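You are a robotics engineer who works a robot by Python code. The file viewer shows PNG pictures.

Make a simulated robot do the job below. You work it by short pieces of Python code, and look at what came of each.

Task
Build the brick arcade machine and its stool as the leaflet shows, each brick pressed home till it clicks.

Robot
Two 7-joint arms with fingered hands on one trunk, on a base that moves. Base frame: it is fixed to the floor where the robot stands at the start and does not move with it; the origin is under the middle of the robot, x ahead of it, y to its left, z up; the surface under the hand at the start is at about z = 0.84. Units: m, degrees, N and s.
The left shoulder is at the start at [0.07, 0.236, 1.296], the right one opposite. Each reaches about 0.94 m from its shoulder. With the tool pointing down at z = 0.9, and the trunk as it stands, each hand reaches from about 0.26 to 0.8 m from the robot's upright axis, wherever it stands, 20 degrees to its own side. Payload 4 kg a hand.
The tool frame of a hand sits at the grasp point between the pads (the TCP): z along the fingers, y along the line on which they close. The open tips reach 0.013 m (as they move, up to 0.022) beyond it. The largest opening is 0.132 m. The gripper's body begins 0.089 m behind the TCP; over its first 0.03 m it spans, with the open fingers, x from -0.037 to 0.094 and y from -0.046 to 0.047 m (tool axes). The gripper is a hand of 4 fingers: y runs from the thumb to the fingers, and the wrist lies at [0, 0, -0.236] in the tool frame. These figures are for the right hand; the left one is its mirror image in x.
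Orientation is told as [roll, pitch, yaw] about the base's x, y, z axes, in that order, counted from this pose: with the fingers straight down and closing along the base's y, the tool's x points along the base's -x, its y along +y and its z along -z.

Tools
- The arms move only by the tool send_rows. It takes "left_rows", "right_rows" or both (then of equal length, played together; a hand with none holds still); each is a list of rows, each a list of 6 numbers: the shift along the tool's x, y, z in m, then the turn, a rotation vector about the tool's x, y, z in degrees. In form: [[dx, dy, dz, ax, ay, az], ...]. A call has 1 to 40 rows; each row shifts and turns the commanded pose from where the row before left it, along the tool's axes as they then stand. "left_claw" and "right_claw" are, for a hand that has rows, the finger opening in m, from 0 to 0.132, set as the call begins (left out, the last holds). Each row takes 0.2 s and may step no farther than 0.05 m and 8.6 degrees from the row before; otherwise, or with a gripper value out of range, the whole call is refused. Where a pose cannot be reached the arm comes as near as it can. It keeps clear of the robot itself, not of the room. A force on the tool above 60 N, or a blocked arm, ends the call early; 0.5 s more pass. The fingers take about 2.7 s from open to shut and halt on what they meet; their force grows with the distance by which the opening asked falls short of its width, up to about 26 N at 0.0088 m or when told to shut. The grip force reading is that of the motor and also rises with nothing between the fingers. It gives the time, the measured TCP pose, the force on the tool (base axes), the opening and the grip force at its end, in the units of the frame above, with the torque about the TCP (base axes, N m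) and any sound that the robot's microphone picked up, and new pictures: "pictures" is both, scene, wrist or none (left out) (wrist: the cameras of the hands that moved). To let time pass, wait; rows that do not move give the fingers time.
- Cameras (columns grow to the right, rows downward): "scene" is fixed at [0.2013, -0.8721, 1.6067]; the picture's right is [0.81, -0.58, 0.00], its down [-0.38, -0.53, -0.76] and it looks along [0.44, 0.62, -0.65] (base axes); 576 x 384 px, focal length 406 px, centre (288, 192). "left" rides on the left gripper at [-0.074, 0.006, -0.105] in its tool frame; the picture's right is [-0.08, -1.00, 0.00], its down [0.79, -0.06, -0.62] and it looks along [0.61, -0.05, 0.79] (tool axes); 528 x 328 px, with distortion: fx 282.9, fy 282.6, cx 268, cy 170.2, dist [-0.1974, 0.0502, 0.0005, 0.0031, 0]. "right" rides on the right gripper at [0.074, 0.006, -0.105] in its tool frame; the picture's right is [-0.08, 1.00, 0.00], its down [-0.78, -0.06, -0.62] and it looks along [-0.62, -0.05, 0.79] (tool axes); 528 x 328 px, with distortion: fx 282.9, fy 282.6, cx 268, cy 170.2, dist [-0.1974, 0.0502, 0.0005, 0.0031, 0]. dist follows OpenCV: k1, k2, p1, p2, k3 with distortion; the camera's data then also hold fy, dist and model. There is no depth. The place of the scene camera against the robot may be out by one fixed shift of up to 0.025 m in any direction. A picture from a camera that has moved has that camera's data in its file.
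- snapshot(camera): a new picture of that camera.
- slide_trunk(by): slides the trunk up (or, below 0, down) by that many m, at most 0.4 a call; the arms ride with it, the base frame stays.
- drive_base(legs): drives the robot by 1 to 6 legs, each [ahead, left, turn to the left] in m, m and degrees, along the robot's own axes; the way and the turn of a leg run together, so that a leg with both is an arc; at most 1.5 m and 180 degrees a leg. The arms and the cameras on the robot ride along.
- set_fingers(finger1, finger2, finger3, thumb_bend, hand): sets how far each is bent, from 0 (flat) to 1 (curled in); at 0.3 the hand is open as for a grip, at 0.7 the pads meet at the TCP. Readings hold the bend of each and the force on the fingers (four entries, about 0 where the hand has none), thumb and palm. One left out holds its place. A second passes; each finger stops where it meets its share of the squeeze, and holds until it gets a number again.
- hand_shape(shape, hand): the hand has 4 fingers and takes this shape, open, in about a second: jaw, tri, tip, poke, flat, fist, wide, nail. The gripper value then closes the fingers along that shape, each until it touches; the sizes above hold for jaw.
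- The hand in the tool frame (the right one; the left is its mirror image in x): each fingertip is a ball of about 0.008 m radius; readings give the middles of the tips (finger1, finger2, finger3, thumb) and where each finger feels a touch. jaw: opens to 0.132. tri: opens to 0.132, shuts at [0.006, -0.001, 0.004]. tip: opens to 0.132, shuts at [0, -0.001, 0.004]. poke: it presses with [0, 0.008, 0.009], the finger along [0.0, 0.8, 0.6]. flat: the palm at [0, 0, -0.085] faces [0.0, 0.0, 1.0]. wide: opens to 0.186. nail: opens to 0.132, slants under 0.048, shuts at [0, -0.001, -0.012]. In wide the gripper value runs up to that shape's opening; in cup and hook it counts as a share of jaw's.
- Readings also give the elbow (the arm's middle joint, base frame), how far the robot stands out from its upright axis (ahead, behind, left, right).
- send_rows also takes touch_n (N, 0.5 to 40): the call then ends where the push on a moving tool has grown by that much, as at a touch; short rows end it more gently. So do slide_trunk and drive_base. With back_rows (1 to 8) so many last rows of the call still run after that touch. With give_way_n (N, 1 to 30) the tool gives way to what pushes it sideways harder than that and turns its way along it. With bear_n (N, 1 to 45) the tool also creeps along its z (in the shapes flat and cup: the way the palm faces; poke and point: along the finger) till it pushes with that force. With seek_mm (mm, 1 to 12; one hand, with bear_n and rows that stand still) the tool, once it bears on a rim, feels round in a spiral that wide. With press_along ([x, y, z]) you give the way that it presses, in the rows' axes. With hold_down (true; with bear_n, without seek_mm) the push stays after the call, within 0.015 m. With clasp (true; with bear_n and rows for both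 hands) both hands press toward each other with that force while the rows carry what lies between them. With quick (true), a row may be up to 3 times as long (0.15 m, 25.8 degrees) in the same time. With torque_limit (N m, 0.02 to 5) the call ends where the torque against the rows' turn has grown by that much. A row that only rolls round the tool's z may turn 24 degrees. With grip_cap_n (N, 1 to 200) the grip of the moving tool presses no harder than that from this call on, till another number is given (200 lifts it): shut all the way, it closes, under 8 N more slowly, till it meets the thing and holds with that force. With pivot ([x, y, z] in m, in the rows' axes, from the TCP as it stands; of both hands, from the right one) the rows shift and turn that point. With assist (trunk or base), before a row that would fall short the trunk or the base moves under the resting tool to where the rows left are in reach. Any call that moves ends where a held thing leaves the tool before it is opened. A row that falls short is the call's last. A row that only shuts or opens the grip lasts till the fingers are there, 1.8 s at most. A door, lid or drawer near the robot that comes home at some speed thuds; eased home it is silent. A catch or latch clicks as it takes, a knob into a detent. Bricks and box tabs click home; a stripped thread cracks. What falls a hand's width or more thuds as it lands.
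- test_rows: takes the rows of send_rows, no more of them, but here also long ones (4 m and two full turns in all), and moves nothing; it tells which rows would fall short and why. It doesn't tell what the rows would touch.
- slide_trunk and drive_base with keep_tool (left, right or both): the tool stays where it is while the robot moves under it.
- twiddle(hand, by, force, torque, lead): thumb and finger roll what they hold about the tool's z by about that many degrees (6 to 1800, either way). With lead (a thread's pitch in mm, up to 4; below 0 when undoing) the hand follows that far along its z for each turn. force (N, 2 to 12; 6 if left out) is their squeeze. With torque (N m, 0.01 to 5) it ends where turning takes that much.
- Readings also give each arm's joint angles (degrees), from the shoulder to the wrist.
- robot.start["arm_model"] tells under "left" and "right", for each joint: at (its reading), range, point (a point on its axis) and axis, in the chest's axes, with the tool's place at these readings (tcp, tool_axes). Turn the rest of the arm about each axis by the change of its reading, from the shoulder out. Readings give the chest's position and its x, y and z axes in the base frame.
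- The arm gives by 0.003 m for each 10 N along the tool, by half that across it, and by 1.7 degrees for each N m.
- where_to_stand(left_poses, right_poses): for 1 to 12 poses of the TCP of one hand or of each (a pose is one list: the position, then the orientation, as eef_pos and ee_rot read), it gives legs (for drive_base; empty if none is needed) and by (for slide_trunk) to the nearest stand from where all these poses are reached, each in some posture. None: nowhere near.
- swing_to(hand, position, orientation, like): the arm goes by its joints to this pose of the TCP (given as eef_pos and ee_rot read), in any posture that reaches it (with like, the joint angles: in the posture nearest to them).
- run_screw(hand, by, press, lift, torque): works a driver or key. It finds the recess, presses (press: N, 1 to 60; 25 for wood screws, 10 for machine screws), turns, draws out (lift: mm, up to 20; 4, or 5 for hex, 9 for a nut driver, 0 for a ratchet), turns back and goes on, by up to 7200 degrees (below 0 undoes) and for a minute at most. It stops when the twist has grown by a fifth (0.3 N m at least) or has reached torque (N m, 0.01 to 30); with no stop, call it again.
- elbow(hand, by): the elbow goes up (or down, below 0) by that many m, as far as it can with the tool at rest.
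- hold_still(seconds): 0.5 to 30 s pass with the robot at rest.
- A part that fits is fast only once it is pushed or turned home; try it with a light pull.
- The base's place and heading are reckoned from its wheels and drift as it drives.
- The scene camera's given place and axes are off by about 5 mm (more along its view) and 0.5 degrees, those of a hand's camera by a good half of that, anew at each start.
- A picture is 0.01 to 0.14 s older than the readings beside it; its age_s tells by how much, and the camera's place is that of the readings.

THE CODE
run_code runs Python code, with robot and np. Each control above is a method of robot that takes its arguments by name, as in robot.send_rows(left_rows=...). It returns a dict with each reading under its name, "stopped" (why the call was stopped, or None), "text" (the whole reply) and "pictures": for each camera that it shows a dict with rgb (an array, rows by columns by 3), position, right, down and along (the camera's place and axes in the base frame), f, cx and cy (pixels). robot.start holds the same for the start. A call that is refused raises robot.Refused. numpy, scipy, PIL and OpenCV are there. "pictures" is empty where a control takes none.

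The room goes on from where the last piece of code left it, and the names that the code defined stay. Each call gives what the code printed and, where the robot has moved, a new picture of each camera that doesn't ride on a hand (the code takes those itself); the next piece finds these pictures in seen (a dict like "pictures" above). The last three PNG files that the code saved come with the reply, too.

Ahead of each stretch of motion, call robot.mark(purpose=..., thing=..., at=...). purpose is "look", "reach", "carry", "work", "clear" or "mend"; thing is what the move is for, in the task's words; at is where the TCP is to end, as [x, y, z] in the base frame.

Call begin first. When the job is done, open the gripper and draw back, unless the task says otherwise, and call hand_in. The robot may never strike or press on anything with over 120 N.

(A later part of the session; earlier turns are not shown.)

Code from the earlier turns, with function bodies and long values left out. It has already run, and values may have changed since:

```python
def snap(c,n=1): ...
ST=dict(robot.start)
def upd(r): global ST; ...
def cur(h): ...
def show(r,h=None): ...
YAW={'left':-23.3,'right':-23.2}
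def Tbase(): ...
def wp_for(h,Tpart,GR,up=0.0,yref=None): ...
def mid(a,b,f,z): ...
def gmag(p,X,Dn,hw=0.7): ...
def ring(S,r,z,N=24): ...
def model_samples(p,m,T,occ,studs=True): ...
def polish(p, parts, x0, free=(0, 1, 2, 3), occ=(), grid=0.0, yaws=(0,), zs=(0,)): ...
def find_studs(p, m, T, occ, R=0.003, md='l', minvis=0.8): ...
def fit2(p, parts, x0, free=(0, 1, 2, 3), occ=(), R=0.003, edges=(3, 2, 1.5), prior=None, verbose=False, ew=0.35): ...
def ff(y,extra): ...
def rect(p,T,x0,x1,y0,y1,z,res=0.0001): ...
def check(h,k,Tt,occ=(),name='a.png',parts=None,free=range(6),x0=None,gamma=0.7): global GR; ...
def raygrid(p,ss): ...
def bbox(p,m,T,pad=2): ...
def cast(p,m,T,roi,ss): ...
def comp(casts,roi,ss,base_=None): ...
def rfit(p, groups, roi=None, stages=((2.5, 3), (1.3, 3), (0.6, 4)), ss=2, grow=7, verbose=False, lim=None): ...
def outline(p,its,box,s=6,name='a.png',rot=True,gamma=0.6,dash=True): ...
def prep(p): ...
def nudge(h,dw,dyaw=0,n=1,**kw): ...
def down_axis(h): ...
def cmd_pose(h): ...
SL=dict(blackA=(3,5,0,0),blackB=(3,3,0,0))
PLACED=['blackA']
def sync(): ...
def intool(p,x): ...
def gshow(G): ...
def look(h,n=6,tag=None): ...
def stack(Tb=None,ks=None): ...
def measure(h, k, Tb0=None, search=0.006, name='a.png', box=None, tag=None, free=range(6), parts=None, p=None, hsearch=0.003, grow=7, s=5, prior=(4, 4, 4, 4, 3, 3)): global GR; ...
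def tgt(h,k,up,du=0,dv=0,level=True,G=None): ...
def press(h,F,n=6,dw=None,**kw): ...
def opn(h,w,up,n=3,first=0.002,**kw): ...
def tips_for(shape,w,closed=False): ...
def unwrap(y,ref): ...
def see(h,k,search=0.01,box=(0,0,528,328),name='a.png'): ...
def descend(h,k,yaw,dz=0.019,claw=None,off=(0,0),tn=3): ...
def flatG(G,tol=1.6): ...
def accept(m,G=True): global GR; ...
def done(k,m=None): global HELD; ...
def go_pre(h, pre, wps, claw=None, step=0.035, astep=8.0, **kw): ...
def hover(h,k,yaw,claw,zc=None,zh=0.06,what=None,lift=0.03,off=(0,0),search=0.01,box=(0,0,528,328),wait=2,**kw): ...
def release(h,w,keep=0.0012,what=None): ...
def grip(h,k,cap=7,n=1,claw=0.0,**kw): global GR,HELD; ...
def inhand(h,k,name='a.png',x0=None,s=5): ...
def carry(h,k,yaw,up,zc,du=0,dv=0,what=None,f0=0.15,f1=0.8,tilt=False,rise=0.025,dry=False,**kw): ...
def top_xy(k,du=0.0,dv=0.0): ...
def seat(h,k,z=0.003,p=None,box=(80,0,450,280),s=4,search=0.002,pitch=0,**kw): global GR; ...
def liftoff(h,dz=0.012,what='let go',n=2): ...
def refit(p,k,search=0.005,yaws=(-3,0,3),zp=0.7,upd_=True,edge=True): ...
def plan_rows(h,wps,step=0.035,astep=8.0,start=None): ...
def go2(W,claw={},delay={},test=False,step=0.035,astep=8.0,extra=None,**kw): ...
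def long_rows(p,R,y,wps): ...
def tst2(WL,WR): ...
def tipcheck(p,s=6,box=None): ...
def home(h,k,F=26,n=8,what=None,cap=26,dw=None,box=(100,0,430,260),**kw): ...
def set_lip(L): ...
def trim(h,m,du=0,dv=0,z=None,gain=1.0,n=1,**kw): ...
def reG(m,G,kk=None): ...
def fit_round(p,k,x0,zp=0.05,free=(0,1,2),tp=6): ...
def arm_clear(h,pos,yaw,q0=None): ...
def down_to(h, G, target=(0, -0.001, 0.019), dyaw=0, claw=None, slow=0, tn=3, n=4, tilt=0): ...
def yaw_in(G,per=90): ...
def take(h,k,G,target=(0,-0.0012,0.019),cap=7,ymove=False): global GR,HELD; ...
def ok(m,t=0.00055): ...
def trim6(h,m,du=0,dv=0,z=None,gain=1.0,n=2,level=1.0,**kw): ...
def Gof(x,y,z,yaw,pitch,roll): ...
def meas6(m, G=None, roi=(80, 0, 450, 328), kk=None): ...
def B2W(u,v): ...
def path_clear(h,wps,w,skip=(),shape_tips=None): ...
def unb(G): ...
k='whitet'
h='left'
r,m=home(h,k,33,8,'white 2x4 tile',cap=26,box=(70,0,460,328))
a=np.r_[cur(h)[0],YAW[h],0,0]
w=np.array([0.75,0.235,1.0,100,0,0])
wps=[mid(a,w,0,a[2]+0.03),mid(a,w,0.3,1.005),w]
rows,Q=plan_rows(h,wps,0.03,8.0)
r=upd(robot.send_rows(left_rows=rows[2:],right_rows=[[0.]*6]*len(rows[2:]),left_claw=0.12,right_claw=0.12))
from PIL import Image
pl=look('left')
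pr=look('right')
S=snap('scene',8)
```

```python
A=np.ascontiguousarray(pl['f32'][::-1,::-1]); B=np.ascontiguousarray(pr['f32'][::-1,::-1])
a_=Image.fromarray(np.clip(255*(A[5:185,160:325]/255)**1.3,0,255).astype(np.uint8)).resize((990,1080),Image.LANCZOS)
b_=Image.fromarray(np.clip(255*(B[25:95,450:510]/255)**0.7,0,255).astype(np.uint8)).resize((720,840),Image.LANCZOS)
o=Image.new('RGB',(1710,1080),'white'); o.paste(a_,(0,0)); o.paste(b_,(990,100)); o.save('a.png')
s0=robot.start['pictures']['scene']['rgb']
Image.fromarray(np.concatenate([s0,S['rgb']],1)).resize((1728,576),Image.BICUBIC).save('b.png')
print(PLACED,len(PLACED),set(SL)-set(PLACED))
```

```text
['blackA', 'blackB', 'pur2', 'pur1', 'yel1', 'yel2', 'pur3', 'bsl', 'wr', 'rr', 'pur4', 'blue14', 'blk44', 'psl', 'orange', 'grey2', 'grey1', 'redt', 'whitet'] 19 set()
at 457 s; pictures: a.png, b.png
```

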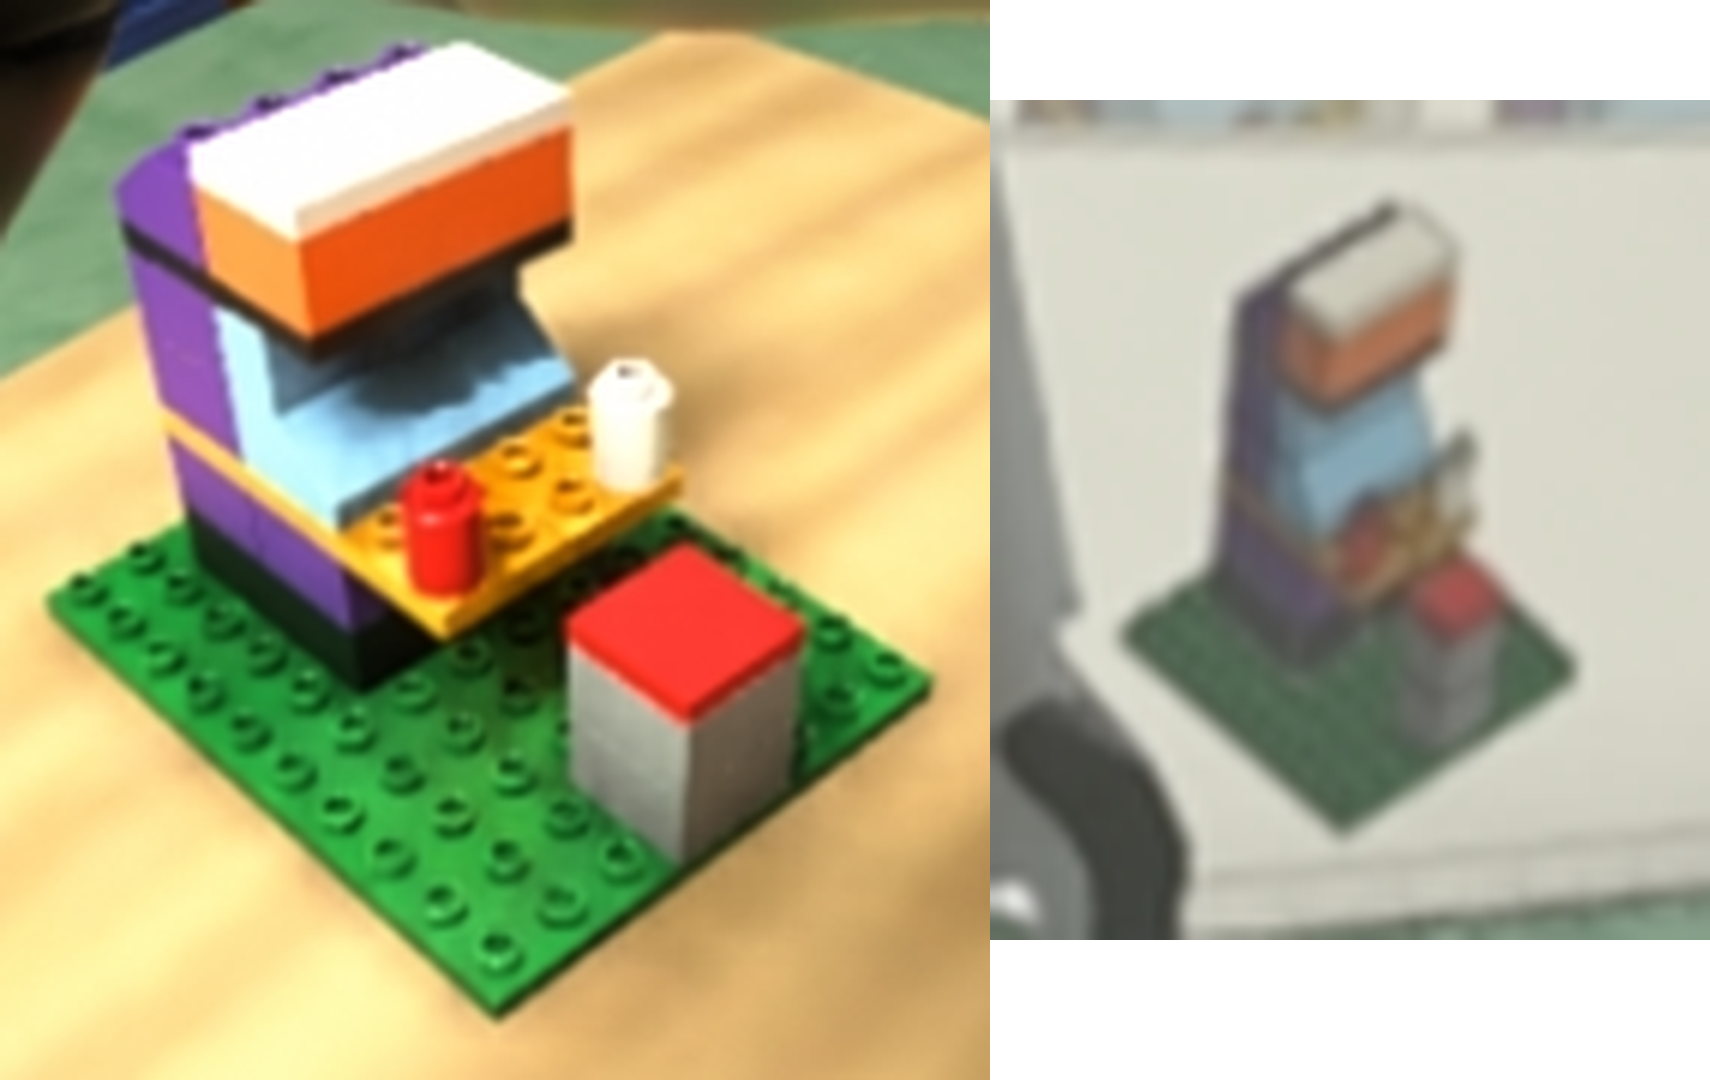

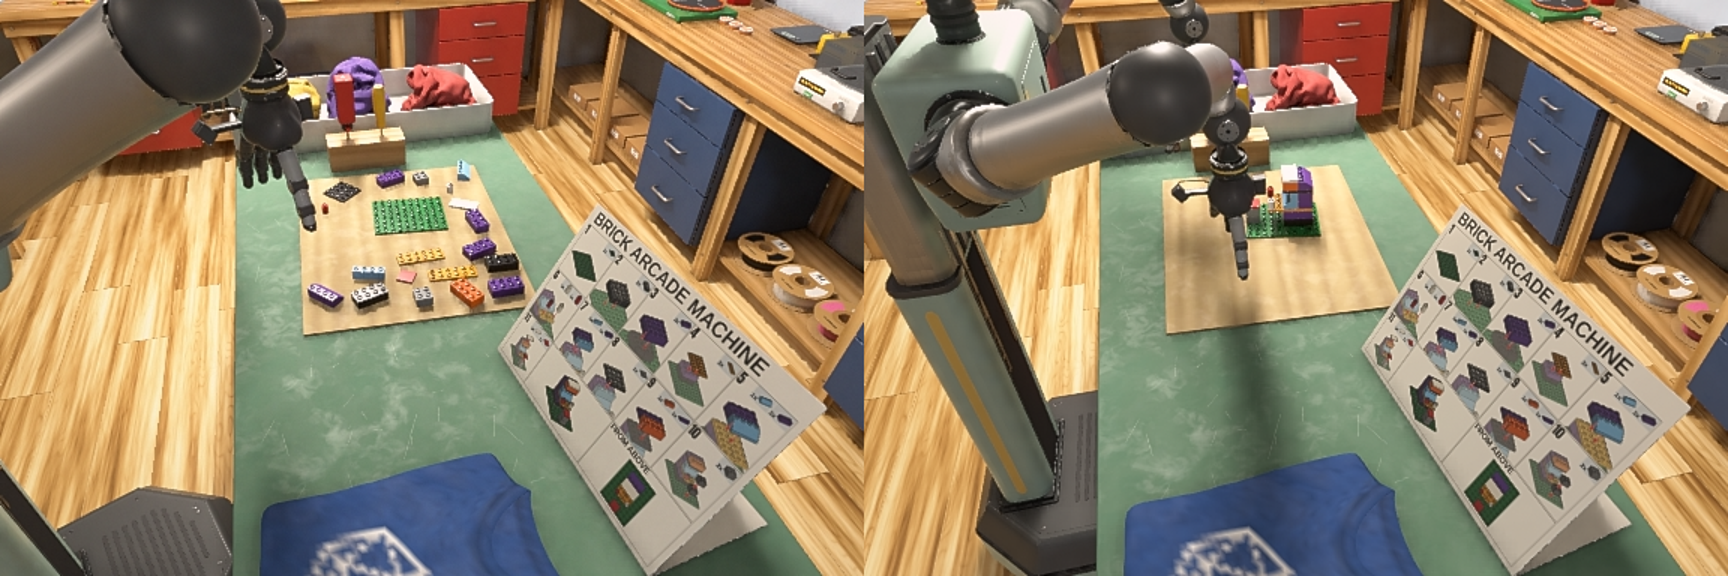

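Request:
hand_in()

```text
Handed in.
```

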